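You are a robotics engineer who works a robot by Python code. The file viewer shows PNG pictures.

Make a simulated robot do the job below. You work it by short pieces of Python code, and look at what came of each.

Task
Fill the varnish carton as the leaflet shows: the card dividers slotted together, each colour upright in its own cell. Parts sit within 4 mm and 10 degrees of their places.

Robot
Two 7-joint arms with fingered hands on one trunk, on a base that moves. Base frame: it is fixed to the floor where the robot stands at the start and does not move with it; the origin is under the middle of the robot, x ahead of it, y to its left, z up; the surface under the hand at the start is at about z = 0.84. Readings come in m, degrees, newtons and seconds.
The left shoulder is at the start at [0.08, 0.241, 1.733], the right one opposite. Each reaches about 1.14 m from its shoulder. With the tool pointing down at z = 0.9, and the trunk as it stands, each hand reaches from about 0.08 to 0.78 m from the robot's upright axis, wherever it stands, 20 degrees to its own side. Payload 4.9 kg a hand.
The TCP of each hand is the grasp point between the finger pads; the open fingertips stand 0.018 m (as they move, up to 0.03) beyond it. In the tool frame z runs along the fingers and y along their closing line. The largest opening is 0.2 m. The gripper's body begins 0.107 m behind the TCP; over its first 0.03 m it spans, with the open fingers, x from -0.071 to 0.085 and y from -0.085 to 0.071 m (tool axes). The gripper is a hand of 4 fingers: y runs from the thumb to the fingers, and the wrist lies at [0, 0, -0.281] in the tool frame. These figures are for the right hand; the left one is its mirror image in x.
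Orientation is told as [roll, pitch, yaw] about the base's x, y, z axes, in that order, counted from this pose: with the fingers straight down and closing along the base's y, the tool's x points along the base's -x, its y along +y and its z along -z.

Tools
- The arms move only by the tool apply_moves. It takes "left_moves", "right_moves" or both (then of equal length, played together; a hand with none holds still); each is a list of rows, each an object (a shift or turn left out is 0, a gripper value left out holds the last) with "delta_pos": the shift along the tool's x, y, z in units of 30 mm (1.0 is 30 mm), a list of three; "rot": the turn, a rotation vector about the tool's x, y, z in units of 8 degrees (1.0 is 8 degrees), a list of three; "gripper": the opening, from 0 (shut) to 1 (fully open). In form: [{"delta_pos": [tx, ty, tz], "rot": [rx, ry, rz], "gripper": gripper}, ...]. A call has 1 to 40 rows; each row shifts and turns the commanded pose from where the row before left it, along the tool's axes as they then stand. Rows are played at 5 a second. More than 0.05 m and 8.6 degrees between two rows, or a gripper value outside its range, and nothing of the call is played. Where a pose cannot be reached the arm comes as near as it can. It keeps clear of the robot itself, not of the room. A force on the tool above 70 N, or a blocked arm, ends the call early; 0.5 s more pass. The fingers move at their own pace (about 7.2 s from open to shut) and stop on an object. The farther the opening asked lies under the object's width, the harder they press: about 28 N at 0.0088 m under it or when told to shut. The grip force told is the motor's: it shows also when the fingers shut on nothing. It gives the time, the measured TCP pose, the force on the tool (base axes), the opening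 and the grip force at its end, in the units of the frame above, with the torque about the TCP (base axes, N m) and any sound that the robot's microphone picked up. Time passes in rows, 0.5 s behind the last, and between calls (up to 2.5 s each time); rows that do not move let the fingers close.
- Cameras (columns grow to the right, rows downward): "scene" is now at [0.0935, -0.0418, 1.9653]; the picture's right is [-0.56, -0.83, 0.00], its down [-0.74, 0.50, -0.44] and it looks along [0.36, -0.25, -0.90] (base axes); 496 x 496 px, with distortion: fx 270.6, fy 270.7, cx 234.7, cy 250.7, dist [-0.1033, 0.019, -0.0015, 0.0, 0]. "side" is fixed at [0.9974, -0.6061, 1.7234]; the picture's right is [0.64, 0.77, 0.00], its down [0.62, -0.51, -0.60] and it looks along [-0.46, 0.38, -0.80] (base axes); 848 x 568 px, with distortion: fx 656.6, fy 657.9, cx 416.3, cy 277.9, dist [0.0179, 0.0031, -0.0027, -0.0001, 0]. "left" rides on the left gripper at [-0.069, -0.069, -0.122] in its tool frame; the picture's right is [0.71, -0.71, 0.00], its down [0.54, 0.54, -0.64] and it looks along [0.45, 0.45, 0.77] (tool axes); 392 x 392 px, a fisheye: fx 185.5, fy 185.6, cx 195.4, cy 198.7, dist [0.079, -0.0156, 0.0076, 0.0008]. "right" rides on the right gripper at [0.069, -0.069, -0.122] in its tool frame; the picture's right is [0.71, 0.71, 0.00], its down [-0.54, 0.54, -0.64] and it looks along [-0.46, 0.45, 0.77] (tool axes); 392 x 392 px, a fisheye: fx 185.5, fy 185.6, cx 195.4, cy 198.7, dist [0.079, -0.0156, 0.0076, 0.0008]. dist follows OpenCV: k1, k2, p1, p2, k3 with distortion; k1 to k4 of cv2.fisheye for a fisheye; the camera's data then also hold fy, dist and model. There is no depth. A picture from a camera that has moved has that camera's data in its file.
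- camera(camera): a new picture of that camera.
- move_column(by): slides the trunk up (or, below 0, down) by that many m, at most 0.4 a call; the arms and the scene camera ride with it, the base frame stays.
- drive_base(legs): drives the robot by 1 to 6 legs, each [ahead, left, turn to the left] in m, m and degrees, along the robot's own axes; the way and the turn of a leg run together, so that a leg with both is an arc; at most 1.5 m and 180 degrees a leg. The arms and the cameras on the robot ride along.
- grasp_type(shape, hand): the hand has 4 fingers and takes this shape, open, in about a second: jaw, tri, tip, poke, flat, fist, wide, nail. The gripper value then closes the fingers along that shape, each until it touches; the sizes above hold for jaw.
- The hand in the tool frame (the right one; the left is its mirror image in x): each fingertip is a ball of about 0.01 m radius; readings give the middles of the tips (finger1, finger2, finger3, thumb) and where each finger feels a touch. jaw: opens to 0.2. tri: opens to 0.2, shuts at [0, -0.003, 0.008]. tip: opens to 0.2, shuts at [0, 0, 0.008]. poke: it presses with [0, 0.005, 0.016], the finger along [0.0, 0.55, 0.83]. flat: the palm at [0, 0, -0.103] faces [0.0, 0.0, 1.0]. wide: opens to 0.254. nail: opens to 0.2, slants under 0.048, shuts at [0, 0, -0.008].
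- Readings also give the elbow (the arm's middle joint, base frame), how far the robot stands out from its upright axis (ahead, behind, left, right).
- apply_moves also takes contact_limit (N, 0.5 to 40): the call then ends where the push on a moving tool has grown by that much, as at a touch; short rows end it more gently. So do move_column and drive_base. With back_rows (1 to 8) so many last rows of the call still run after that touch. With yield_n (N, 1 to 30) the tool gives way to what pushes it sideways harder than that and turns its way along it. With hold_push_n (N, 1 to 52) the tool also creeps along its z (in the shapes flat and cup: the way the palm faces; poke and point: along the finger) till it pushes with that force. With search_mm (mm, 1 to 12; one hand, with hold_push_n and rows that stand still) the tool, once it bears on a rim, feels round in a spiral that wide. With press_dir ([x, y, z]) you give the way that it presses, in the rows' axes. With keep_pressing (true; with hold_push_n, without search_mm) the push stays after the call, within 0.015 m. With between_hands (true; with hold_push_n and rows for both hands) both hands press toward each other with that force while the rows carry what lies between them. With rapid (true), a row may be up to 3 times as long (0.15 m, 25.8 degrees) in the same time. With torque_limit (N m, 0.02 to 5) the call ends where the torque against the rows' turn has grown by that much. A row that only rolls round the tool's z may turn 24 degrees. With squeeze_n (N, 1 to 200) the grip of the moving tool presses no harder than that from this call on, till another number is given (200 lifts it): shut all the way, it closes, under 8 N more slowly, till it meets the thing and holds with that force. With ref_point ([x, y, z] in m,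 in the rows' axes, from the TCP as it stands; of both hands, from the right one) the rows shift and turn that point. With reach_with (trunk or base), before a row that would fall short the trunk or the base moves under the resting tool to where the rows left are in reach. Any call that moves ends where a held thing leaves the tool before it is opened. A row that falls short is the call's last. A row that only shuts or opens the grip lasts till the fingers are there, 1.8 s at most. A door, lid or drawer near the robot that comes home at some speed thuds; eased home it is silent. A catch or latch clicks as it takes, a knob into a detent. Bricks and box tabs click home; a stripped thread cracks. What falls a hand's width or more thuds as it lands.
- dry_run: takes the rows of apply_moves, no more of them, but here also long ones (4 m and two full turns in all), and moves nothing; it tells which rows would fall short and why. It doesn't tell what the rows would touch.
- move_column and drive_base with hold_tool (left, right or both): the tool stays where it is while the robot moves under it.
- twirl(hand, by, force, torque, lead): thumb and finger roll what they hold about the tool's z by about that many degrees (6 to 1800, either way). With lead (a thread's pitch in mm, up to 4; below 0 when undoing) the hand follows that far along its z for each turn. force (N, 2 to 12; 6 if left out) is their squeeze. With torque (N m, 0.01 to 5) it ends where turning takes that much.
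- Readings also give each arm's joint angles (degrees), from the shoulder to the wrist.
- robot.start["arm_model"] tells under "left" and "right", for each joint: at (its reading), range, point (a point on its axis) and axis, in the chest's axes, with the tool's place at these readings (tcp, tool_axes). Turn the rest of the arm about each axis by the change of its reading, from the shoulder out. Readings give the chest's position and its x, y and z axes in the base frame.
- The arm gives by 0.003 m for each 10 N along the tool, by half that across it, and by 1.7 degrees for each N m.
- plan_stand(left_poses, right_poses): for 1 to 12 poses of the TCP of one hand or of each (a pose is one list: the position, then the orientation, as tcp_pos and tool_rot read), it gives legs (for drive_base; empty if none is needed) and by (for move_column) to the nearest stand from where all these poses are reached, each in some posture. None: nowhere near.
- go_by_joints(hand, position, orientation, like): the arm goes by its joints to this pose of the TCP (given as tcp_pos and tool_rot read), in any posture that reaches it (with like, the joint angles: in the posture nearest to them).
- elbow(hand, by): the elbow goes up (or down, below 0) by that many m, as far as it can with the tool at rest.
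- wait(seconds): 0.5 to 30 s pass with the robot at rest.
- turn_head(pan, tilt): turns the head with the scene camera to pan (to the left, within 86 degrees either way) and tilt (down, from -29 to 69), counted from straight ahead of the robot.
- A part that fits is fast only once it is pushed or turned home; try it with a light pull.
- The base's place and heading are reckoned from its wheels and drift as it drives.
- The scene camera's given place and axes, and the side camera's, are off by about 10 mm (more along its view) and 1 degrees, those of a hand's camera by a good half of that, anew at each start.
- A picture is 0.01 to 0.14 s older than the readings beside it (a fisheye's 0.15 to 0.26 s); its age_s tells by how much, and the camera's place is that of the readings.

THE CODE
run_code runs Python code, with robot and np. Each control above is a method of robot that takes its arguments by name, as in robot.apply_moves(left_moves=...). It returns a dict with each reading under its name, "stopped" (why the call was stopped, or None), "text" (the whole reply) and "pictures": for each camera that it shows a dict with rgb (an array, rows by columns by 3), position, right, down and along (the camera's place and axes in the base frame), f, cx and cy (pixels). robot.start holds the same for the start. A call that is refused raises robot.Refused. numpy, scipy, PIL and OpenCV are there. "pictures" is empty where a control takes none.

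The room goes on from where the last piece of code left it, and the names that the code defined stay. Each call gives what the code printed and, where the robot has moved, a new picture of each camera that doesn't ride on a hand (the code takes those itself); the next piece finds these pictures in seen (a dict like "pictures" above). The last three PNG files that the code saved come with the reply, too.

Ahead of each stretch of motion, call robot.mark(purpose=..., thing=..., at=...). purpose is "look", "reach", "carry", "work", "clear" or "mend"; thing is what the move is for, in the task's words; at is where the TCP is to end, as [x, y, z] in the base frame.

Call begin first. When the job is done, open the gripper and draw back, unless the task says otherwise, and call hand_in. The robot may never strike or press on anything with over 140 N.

Request:
begin()

```text
The code runs in /workdir/runs/start0.
clock: 0.0
left_tcp_pos: [0.5867, -0.0223, 1.1799]
left_tool_rot: [0.2, 0.2, 0.0]
left_ft_force: [0.1, -0.6, 0.5]
left_moment: [0.03, 0.0, -0.04]
left_opening: 0.1998
left_finger_force: 0.3
left_shape: jaw
left_fingertips: [[-0.1103, 0.0001, 0.0078], [-0.0003, 0.1102, 0.0079], [0.1096, -0.0002, 0.0083], [-0.0002, -0.1097, 0.0078]]
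left_joint angles: [-40.6, 18.5, 16.5, 97.9, -5.7, -115.4, 112.5]
left_elbow: [0.2273, 0.1353, 1.3216]
right_tcp_pos: [0.5209, -0.4894, 1.1204]
right_tool_rot: [0.1, 0.1, 0.0]
right_ft_force: [-0.4, -0.4, 0.8]
right_moment: [-0.03, -0.04, 0.01]
right_opening: 0.1998
right_finger_force: 0.1
right_shape: jaw
right_fingertips: [[0.1084, -0.0001, 0.0074], [-0.0003, 0.1091, 0.0083], [-0.1087, 0.0001, 0.008], [0.0002, -0.1096, 0.0072]]
right_joint angles: [28.7, 7.7, 0.8, 103.3, -0.1, -110.9, -119.5]
right_elbow: [0.1684, -0.2888, 1.2935]
trunk travel left (down, up): [-0.751, 0.089]
robot x, y, heading: [0.0023, 0.0042, -0.1]
stands out: [0.708, 0.3, 0.348, 0.61]
chest position: [0.0059, -0.0031, 1.7335]
chest axes: [[1.0, 0.0, -0.0033], [0.0, 1.0, 0.0016], [0.0033, -0.0016, 1.0]]
head pan, tilt: [-34.2, 63.8]
at 0 s; pictures: scene, side
```

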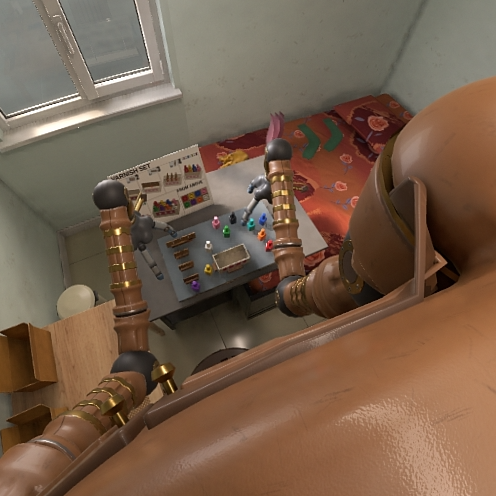

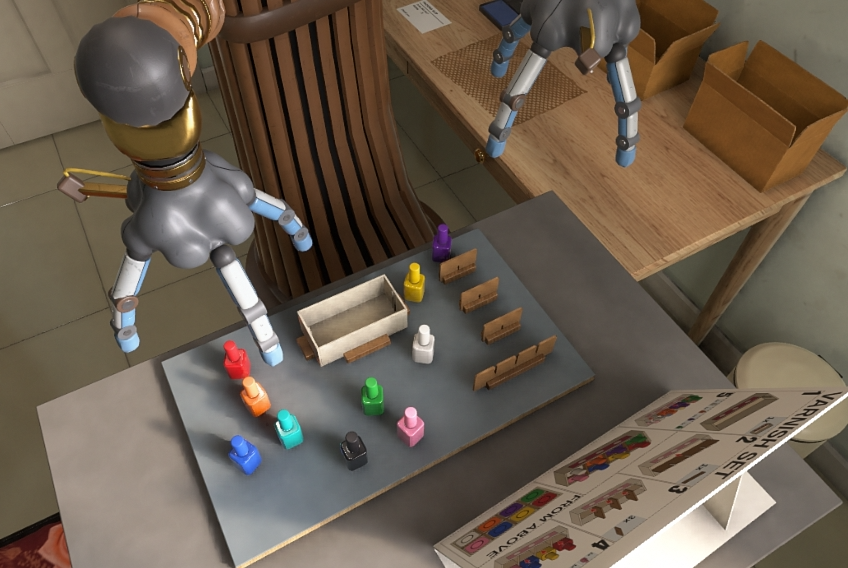

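```python
from PIL import Image
import cv2, os
print(robot.start.keys())
P={}
for c in ['scene','side','left','right']:
    r=robot.camera(camera=c)
    P[c]=r['pictures'][c]
    print(c,{k:v for k,v in P[c].items() if k!='rgb'})
def save(img,name,box=None,s=3):
    im=Image.fromarray(img)
    if box: im=im.crop(box)
    im=im.resize((int(im.width*s),int(im.height*s)),Image.LANCZOS)
    im.save(name)
save(P['scene']['rgb'],'a.png',(90,130,330,320),5)
save(P['left']['rgb'],'b.png',None,2.5)
save(P['right']['rgb'],'c.png',None,2.5)
print(robot.start['arm_model'])
```

```text
dict_keys(['stopped', 'text', 'clock', 'left_tcp_pos', 'left_tool_rot', 'left_ft_force', 'left_moment', 'left_opening', 'left_finger_force', 'left_shape', 'left_fingertips', 'left_joint angles', 'left_elbow', 'right_tcp_pos', 'right_tool_rot', 'right_ft_force', 'right_moment', 'right_opening', 'right_finger_force', 'right_shape', 'right_fingertips', 'right_joint angles', 'right_elbow', 'trunk travel left (down, up)', 'robot x, y, heading', 'stands out', 'chest position', 'chest axes', 'head pan, tilt', 'pictures', 'arm_model'])
scene {'position': array([ 0.0935, -0.0418,  1.9653]), 'right': array([-5.619e-01, -8.272e-01,  6.000e-04]), 'down': array([-0.7435,  0.5048, -0.4387]), 'along': array([ 0.3626, -0.2469, -0.8986]), 'f': 270.6, 'cx': 234.7, 'cy': 250.7, 'fy': 270.7, 'dist': array([-0.1033,  0.019 , -0.0015,  0.    ,  0.    ]), 'model': 'radial', 'age_s': 0.118}
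side {'position': array([ 0.9974, -0.6061,  1.7234]), 'right': array([0.6367, 0.7711, 0.    ]), 'down': array([ 0.6156, -0.5083, -0.6022]), 'along': array([-0.4643,  0.3834, -0.7984]), 'f': 656.6, 'cx': 416.3, 'cy': 277.9, 'fy': 657.9, 'dist': array([ 0.0179,  0.0031, -0.0027, -0.0001,  0.    ]), 'model': 'radial', 'age_s': 0.138}
left {'position': array([ 0.655 , -0.0926,  1.3003]), 'right': array([-0.7072, -0.707 , -0.0011]), 'down': array([-0.5416,  0.5407,  0.6437]), 'along': array([-0.4545,  0.4559, -0.7652]), 'f': 185.5, 'cx': 195.4, 'cy': 198.7, 'fy': 185.6, 'dist': array([ 0.079 , -0.0156,  0.0076,  0.0008]), 'model': 'fisheye', 'age_s': 0.169}
right {'position': array([ 0.4519, -0.5582,  1.2441]), 'right': array([-0.707 ,  0.7072,  0.0008]), 'down': array([0.5421, 0.5414, 0.6428]), 'along': array([ 0.4542,  0.4548, -0.7661]), 'f': 185.5, 'cx': 195.4, 'cy': 198.7, 'fy': 185.6, 'dist': array([ 0.079 , -0.0156,  0.0076,  0.0008]), 'model': 'fisheye', 'age_s': 0.163}
{'left': {'at': [-40.62, 18.49, 16.47, 97.86, -5.73, -115.39, 112.48], 'range': [[-107.0, 107.0], [-66.0, 124.0], [-147.0, 147.0], [2.0, 147.0], [-164.0, 164.0], [-115.0, 115.0], [-172.0, 172.0]], 'point': [[0.0739, 0.2439, 0.1103], [0.0743, 0.2437, 0.0], [0.107, 0.2158, -0.1271], [0.2195, 0.1351, -0.4109], [0.3444, 0.079, -0.3906], [0.578, -0.0177, -0.2687], [0.5784, -0.0179, -0.3387]], 'axis': [[-0.0033, 0.0016, 1.0], [-0.651, -0.7591, -0.001], [-0.2438, 0.2079, 0.9473], [-0.4205, -0.9028, 0.0899], [-0.8323, 0.3445, -0.4342], [-0.3824, -0.924, -0.0001], [-0.0056, 0.0022, 1.0]], 'slides': [False, False, False, False, False, False, False], 'tcp': [0.5796, -0.0184, -0.5494], 'tool_axes': [[-1.0, 0.0, -0.0056], [0.0, 1.0, -0.0022], [0.0056, -0.0022, -1.0]]}, 'right': {'at': [28.69, 7.67, 0.81, 103.34, -0.09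, -110.87, -119.54], 'range': [[-107.0, 107.0], [-66.0, 124.0], [-147.0, 147.0], [2.0, 147.0], [-164.0, 164.0], [-115.0, 115.0], [-172.0, 172.0]], 'point': [[0.0739, -0.238, 0.1111], [0.0743, -0.2382, 0.0008], [0.0904, -0.247, -0.1321], [0.1638, -0.2878, -0.4365], [0.284, -0.3558, -0.4273], [0.5116, -0.4849, -0.3257], [0.512, -0.485, -0.3957]], 'axis': [[0.0033, -0.0016, -1.0], [-0.4801, -0.8772, -0.0002], [0.1204, -0.0656, -0.9906], [-0.4924, -0.8703, -0.0022], [0.811, -0.4598, 0.3619], [-0.4929, -0.8701, -0.0008], [0.0056, -0.0023, -1.0]], 'slides': [False, False, False, False, False, False, False], 'tcp': [0.5132, -0.4855, -0.6064], 'tool_axes': [[-1.0, -0.0001, -0.0056], [-0.0001, 1.0, -0.0023], [0.0056, -0.0023, -1.0]]}}
at 0 s; pictures: a.png, b.png, c.png
```

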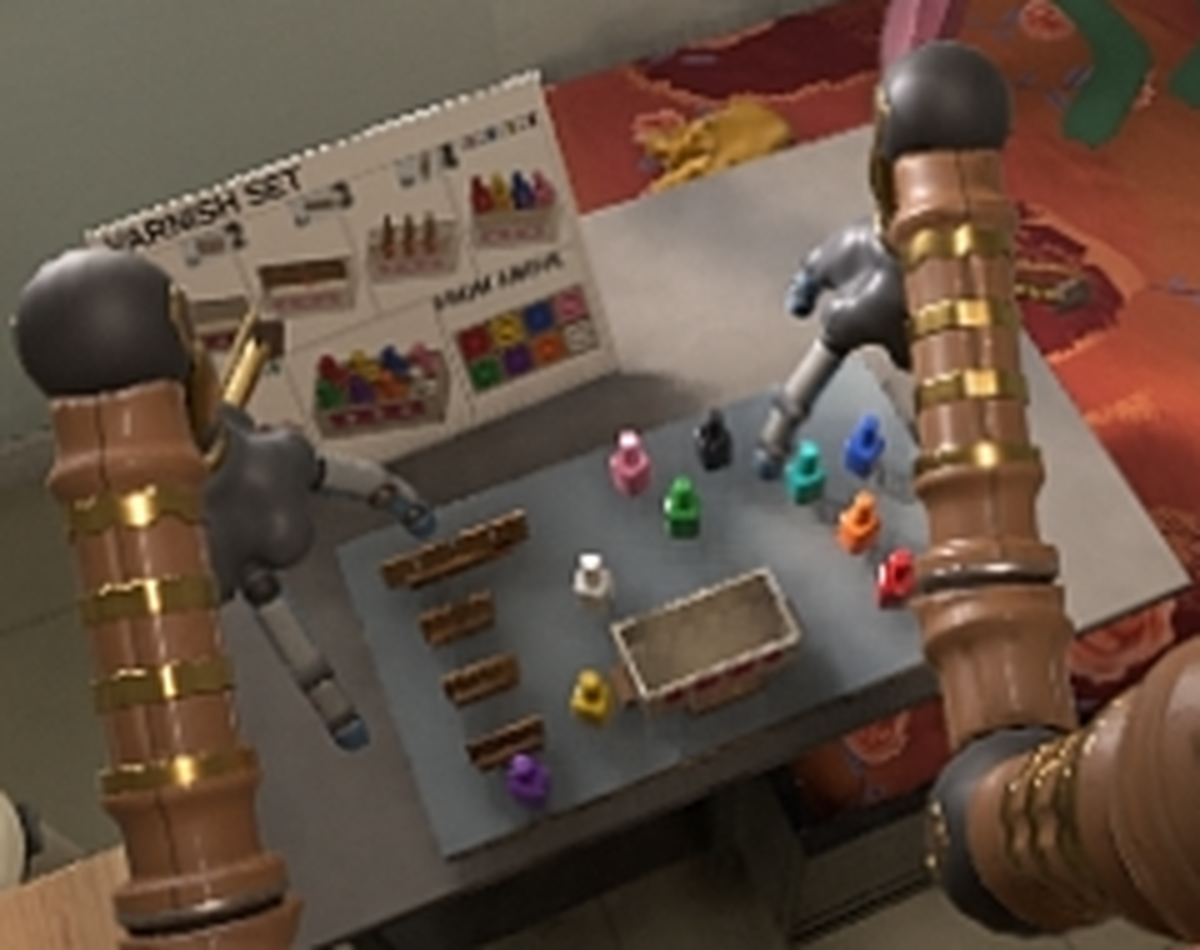

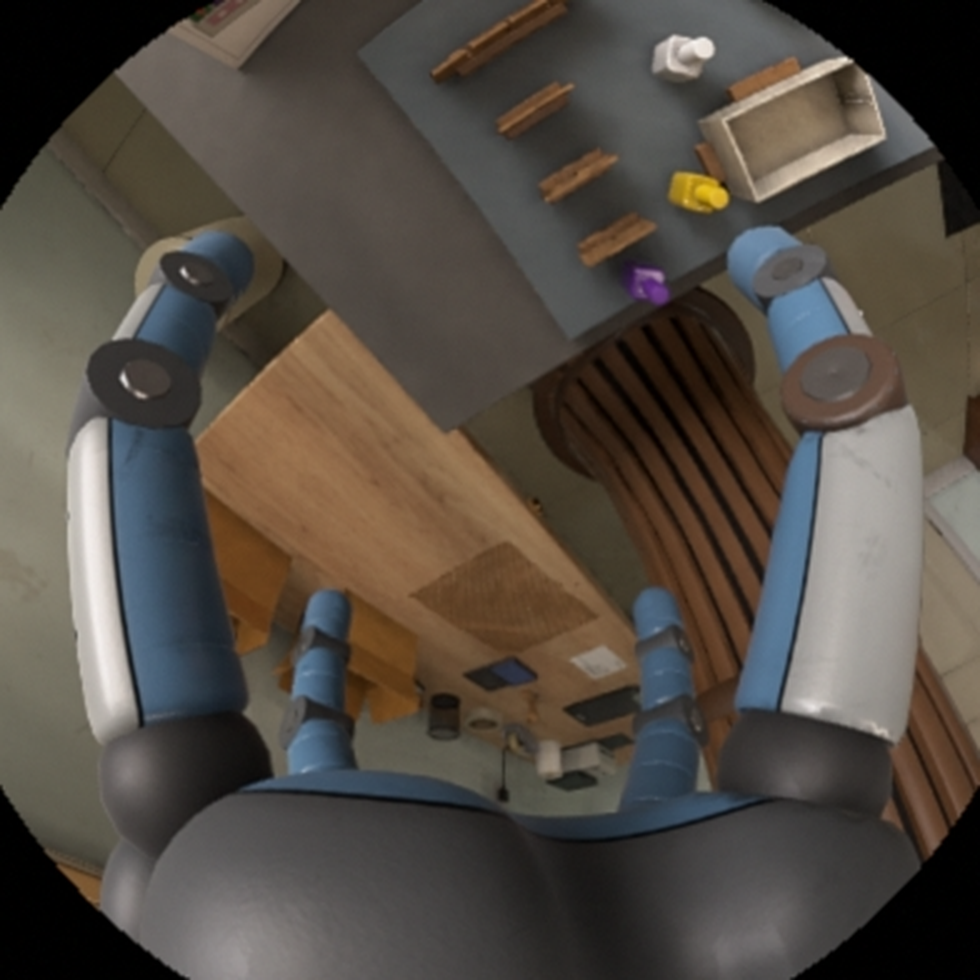

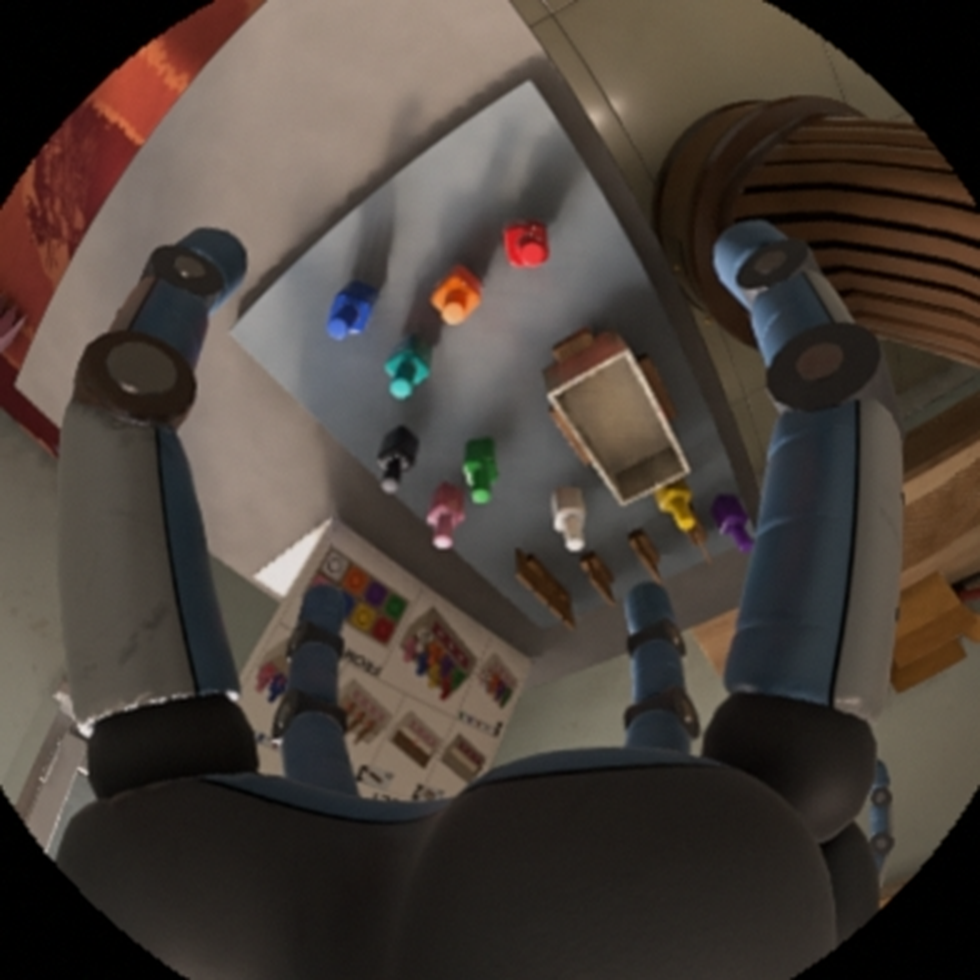

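```python
def shot(c,n=6):
    acc=None
    for i in range(n):
        p=robot.camera(camera=c)['pictures'][c]
        acc=p['rgb'].astype(float) if acc is None else acc+p['rgb']
    p=dict(p); p['rgb']=np.clip(acc/n+.5,0,255).astype(np.uint8)
    return p
P0={c:shot(c,8) for c in ['scene','side','left','right']}
S=P0['side']['rgb']
save(S,'a.png',(280,210,600,420),5)
save(S,'b.png',(420,370,848,568),4)
save(S,'c.png',(190,290,470,500),5)
```

```text
at 0 s; pictures: a.png, b.png, c.png
```

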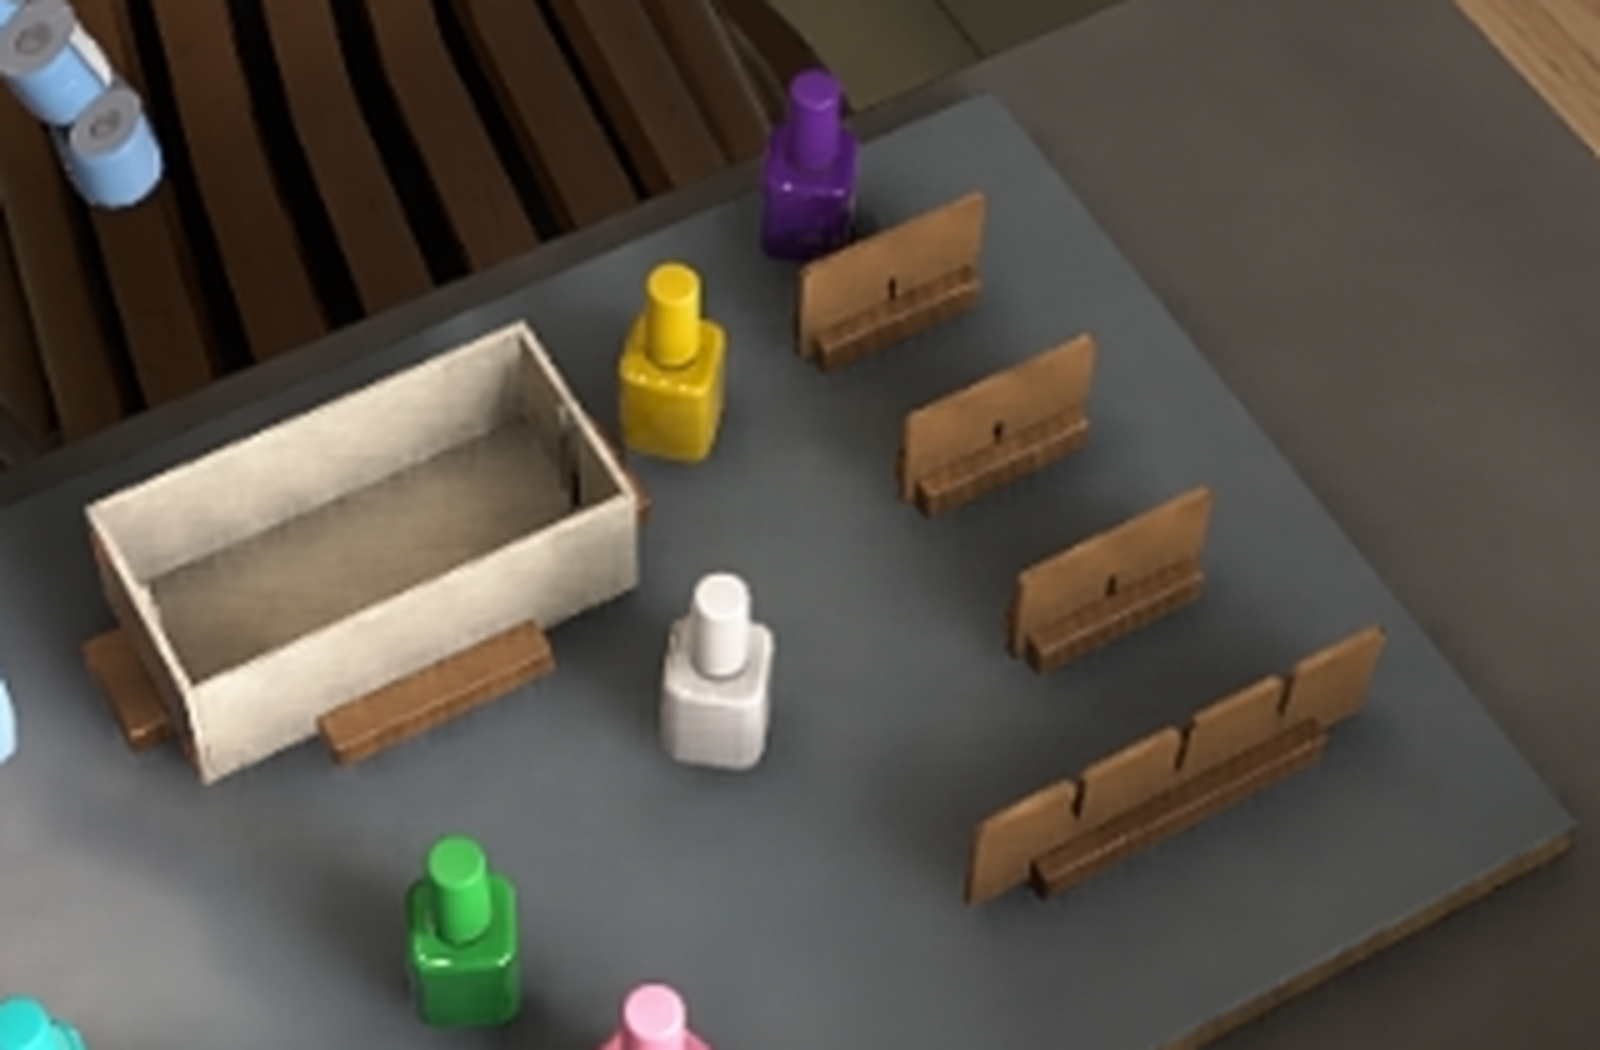

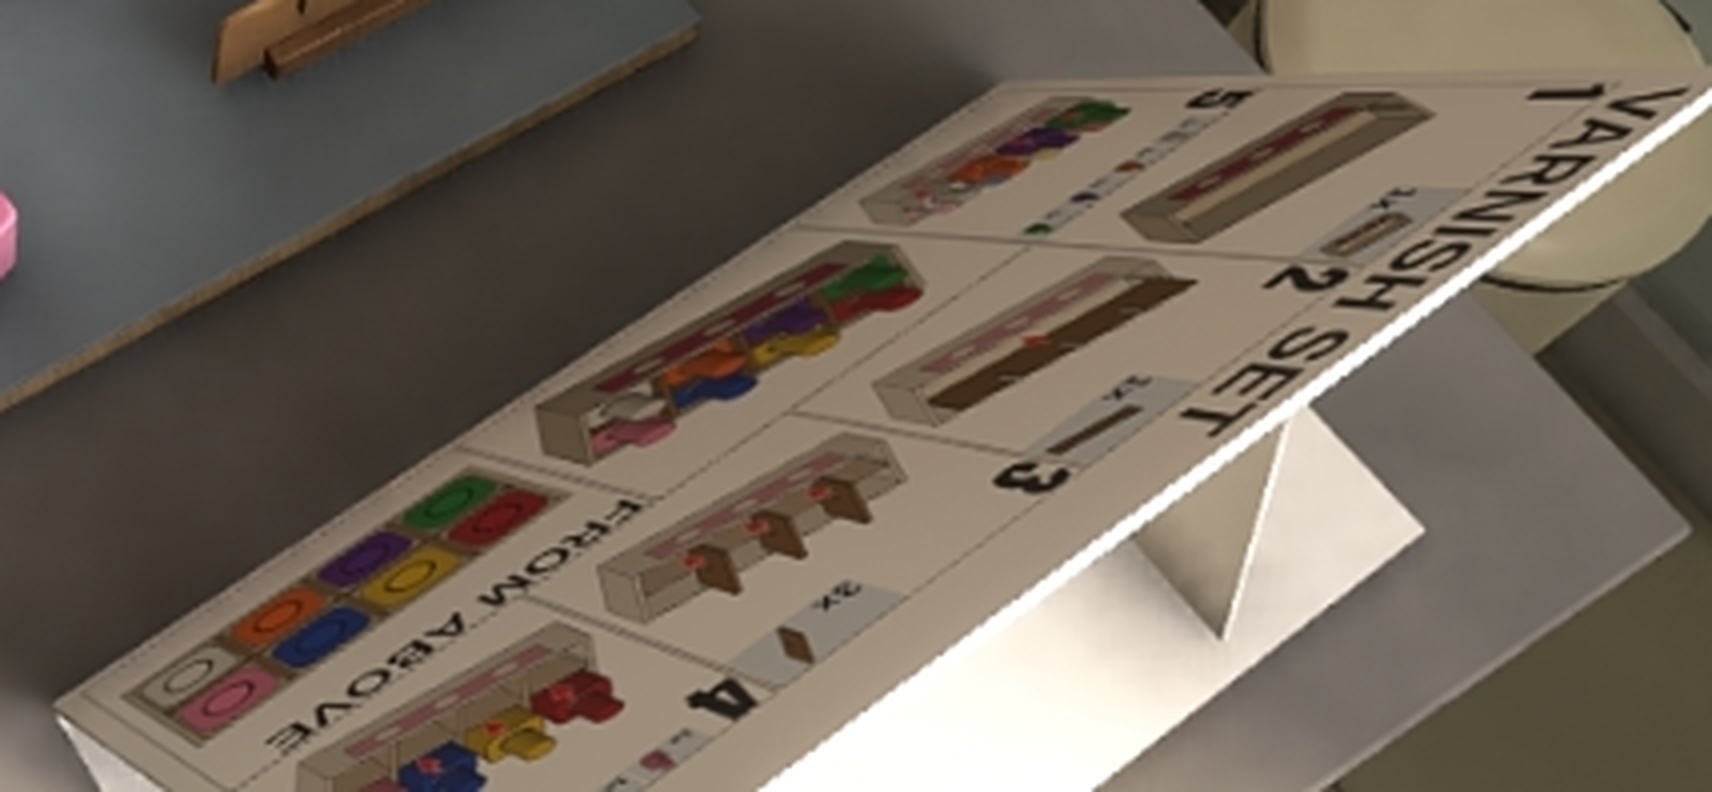

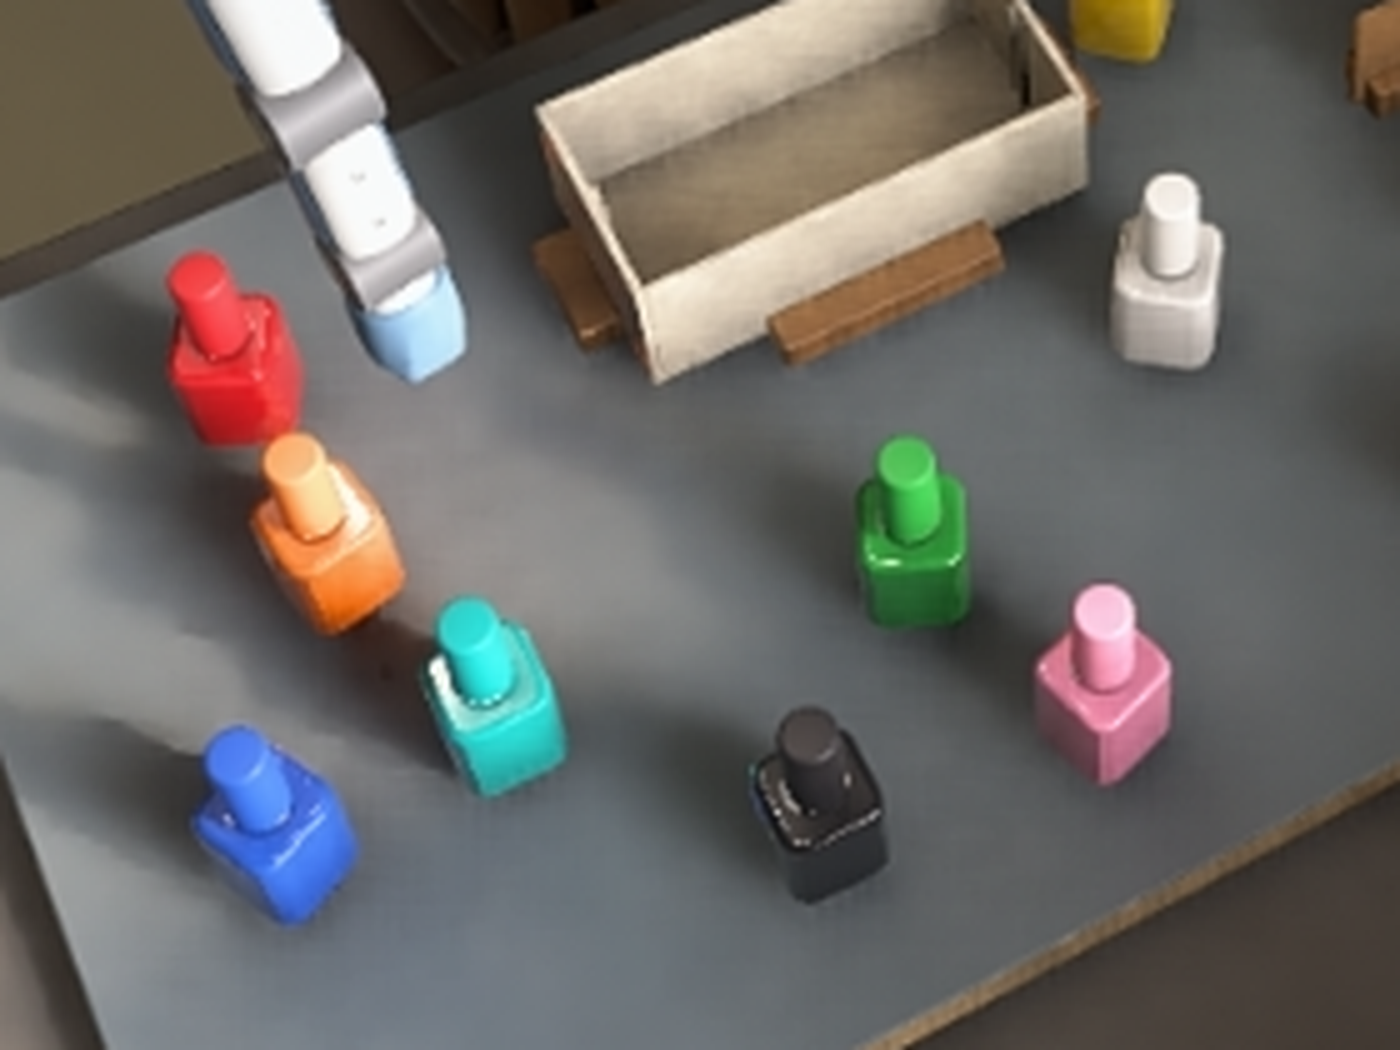

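```python
from scipy.spatial.transform import Rotation as Rot
from scipy.optimize import least_squares
def Rcam(p):
    M=np.array([p['right'],p['down'],p['along']],float)
    u,_,v=np.linalg.svd(M); return u@v
def Kof(p): return np.array([[p['f'],0,p['cx']],[0,p['fy'],p['cy']],[0,0,1.]])
def proj(p,X):
    X=np.asarray(X,float); sh=X.shape[:-1]
    Y=(X.reshape(-1,3)-p['position'])@Rcam(p).T
    d=p['dist']
    if p['model']=='fisheye':
        r=np.hypot(Y[:,0],Y[:,1])+1e-12; th=np.arctan2(r,Y[:,2])
        td=th*(1+d[0]*th**2+d[1]*th**4+d[2]*th**6+d[3]*th**8)
        x=td*Y[:,0]/r; y=td*Y[:,1]/r
    else:
        a=Y[:,0]/Y[:,2]; b=Y[:,1]/Y[:,2]; r2=a*a+b*b
        k=1+d[0]*r2+d[1]*r2**2+d[4]*r2**3
        x=a*k+2*d[2]*a*b+d[3]*(r2+2*a*a); y=b*k+d[2]*(r2+2*b*b)+2*d[3]*a*b
    return np.stack([p['f']*x+p['cx'],p['fy']*y+p['cy']],-1).reshape(*sh,2)
def ray(p,uv):
    uv=np.asarray(uv,float).reshape(-1,1,2)
    if p['model']=='fisheye':
        n=cv2.fisheye.undistortPoints(uv,Kof(p),np.array(p['dist'],float).reshape(4,1))
    else:
        n=cv2.undistortPoints(uv,Kof(p),np.array(p['dist'],float))
    n=n.reshape(-1,2); v=np.c_[n,np.ones(len(n))]@Rcam(p)
    v/=np.linalg.norm(v,axis=1,keepdims=True)
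    return v.squeeze()
def onz(p,uv,z):
    v=np.atleast_2d(ray(p,uv)); t=(z-p['position'][2])/v[:,2]
    return (p['position']+t[:,None]*v).squeeze()
def tri(obs):
    A=np.zeros((3,3));b=np.zeros(3)
    for p,uv in obs:
        v=ray(p,uv); M=np.eye(3)-np.outer(v,v); A+=M; b+=M@p['position']
    X=np.linalg.solve(A,b)
    return X,[np.round(proj(p,X)-uv,1) for p,uv in obs]
def uz(x,y,box,s): return np.array([(x+.5)/s-.5+box[0],(y+.5)/s-.5+box[1]])
# leaflet rectification from the side camera
src=np.float32([uz(*q,(420,370),4) for q in [(1745,68),(1003,82),(55,708),(760,790)]])
# use panel lines for the homography
src=np.float32([uz(*q,(420,370),4) for q in [(1003,82),(55,708),(1612,88),(770,690)]])
dst=np.float32([(50,900),(1450,900),(65,160),(1090,160)])
H=cv2.getPerspectiveTransform(src,dst)
Image.fromarray(cv2.warpPerspective(S,H,(1500,950),flags=cv2.INTER_CUBIC)).save('a.png')
src=np.float32([uz(*q,(90,130),5) for q in [(85,235),(540,72),(620,372),(215,515)]])
dst=np.float32([(50,50),(1450,50),(1450,900),(50,900)])
H=cv2.getPerspectiveTransform(src,dst)
Image.fromarray(cv2.warpPerspective(P0['scene']['rgb'],H,(1500,950),flags=cv2.INTER_CUBIC)).save('b.png')
save(P0['right']['rgb'],'c.png',(80,190,230,340),7)
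```

```text
at 0 s; pictures: a.png, b.png, c.png
```

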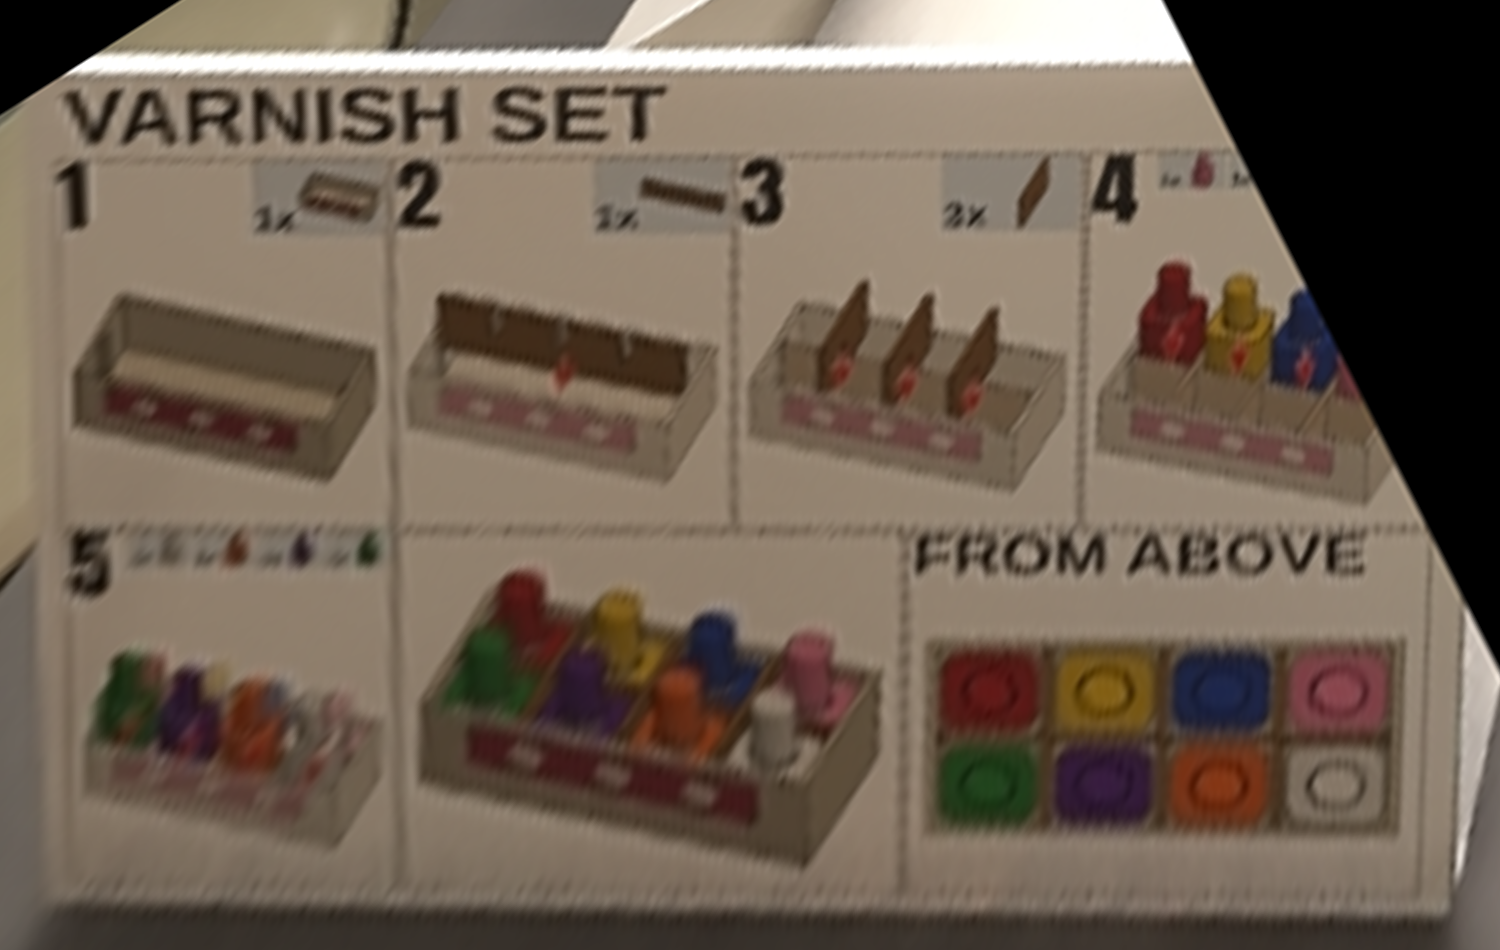

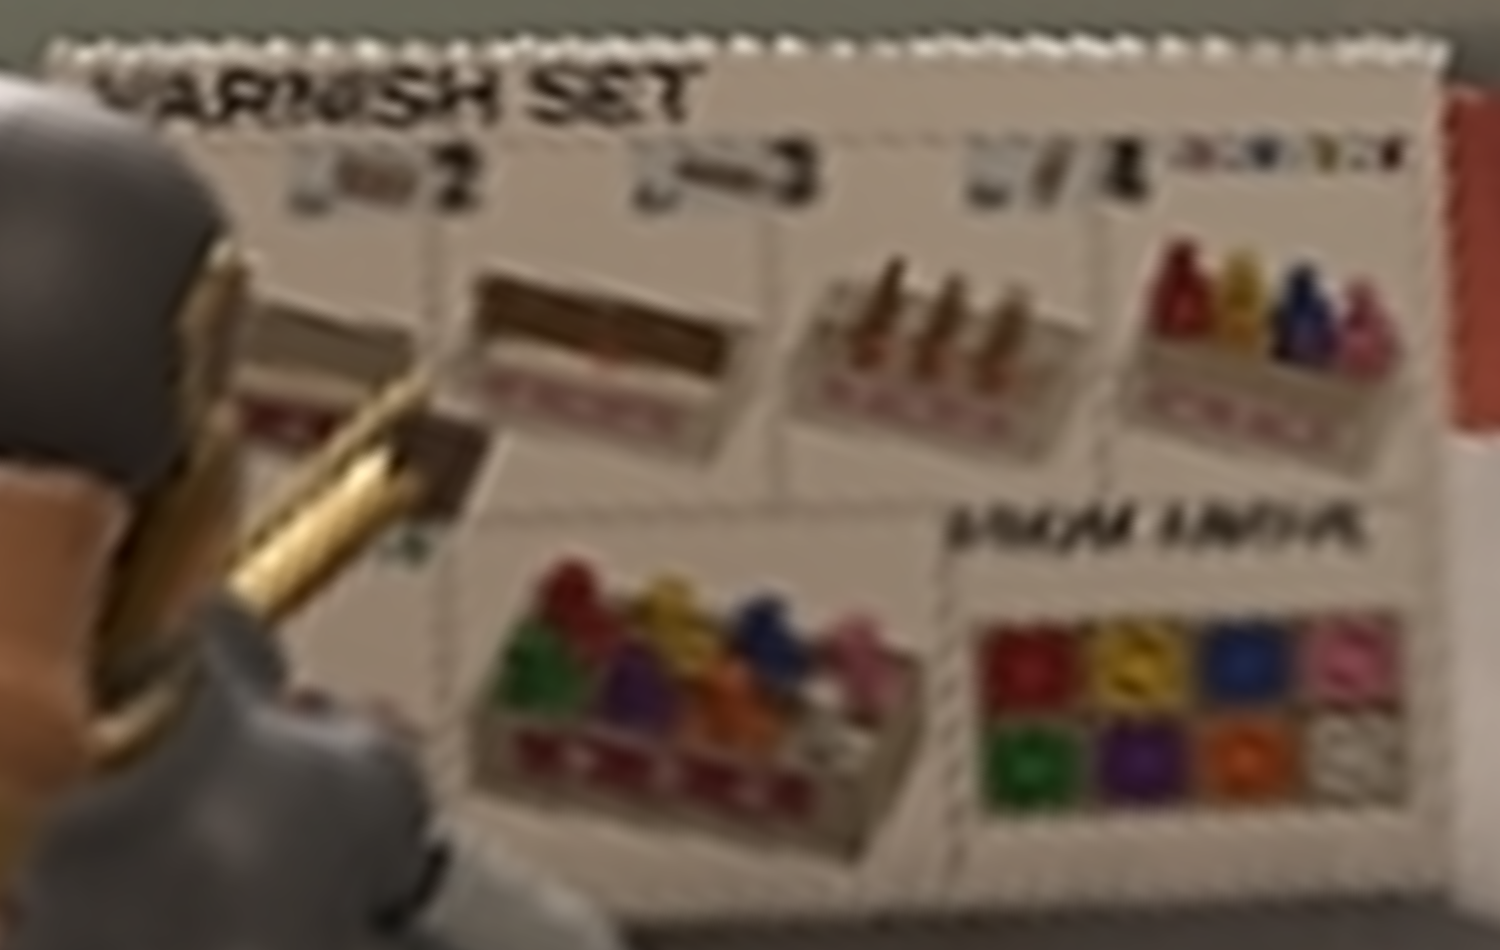

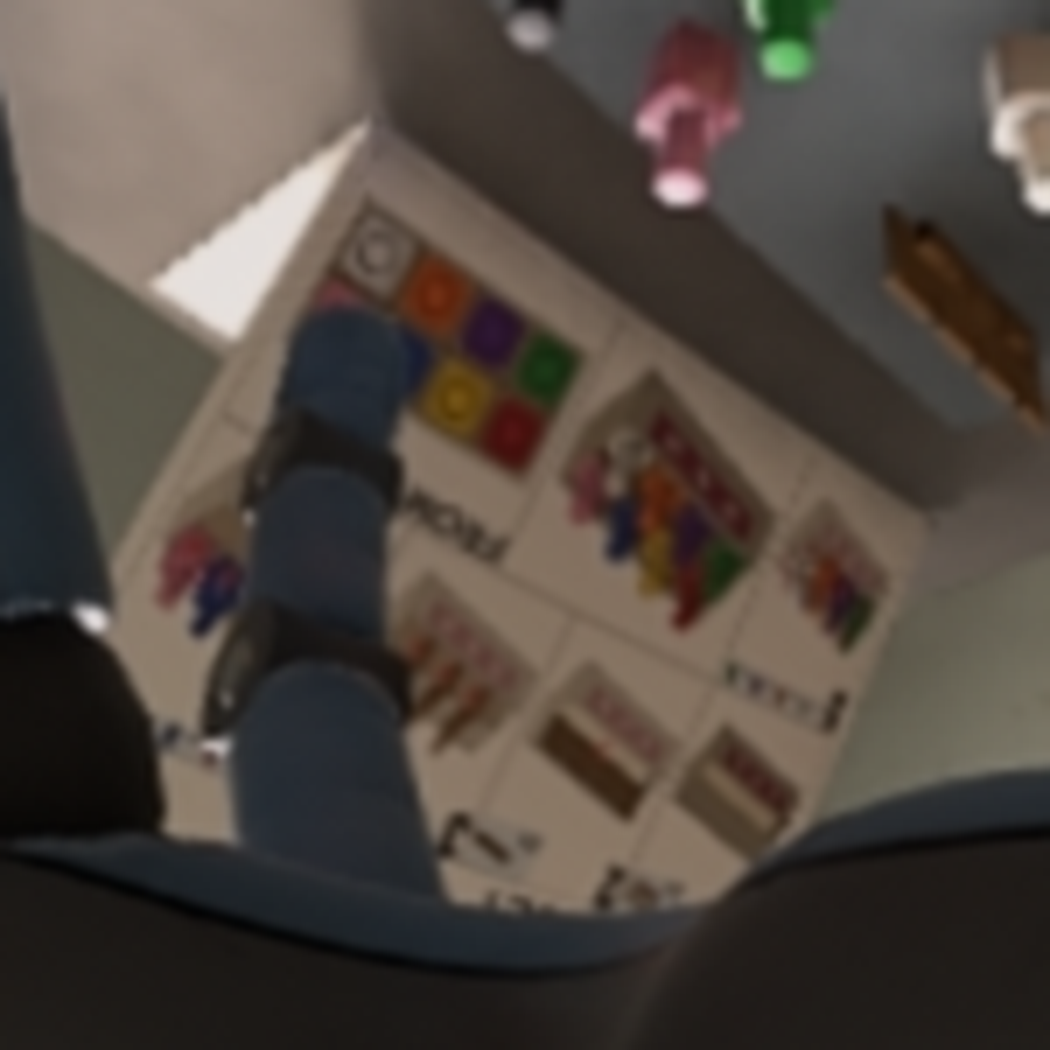

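```python
save(P0['right']['rgb'],'a.png',(120,75,320,265),7)
save(P0['left']['rgb'],'b.png',(135,0,385,145),6)
save(P0['scene']['rgb'],'c.png',(150,195,290,310),10)
```

```text
at 0 s; pictures: a.png, b.png, c.png
```

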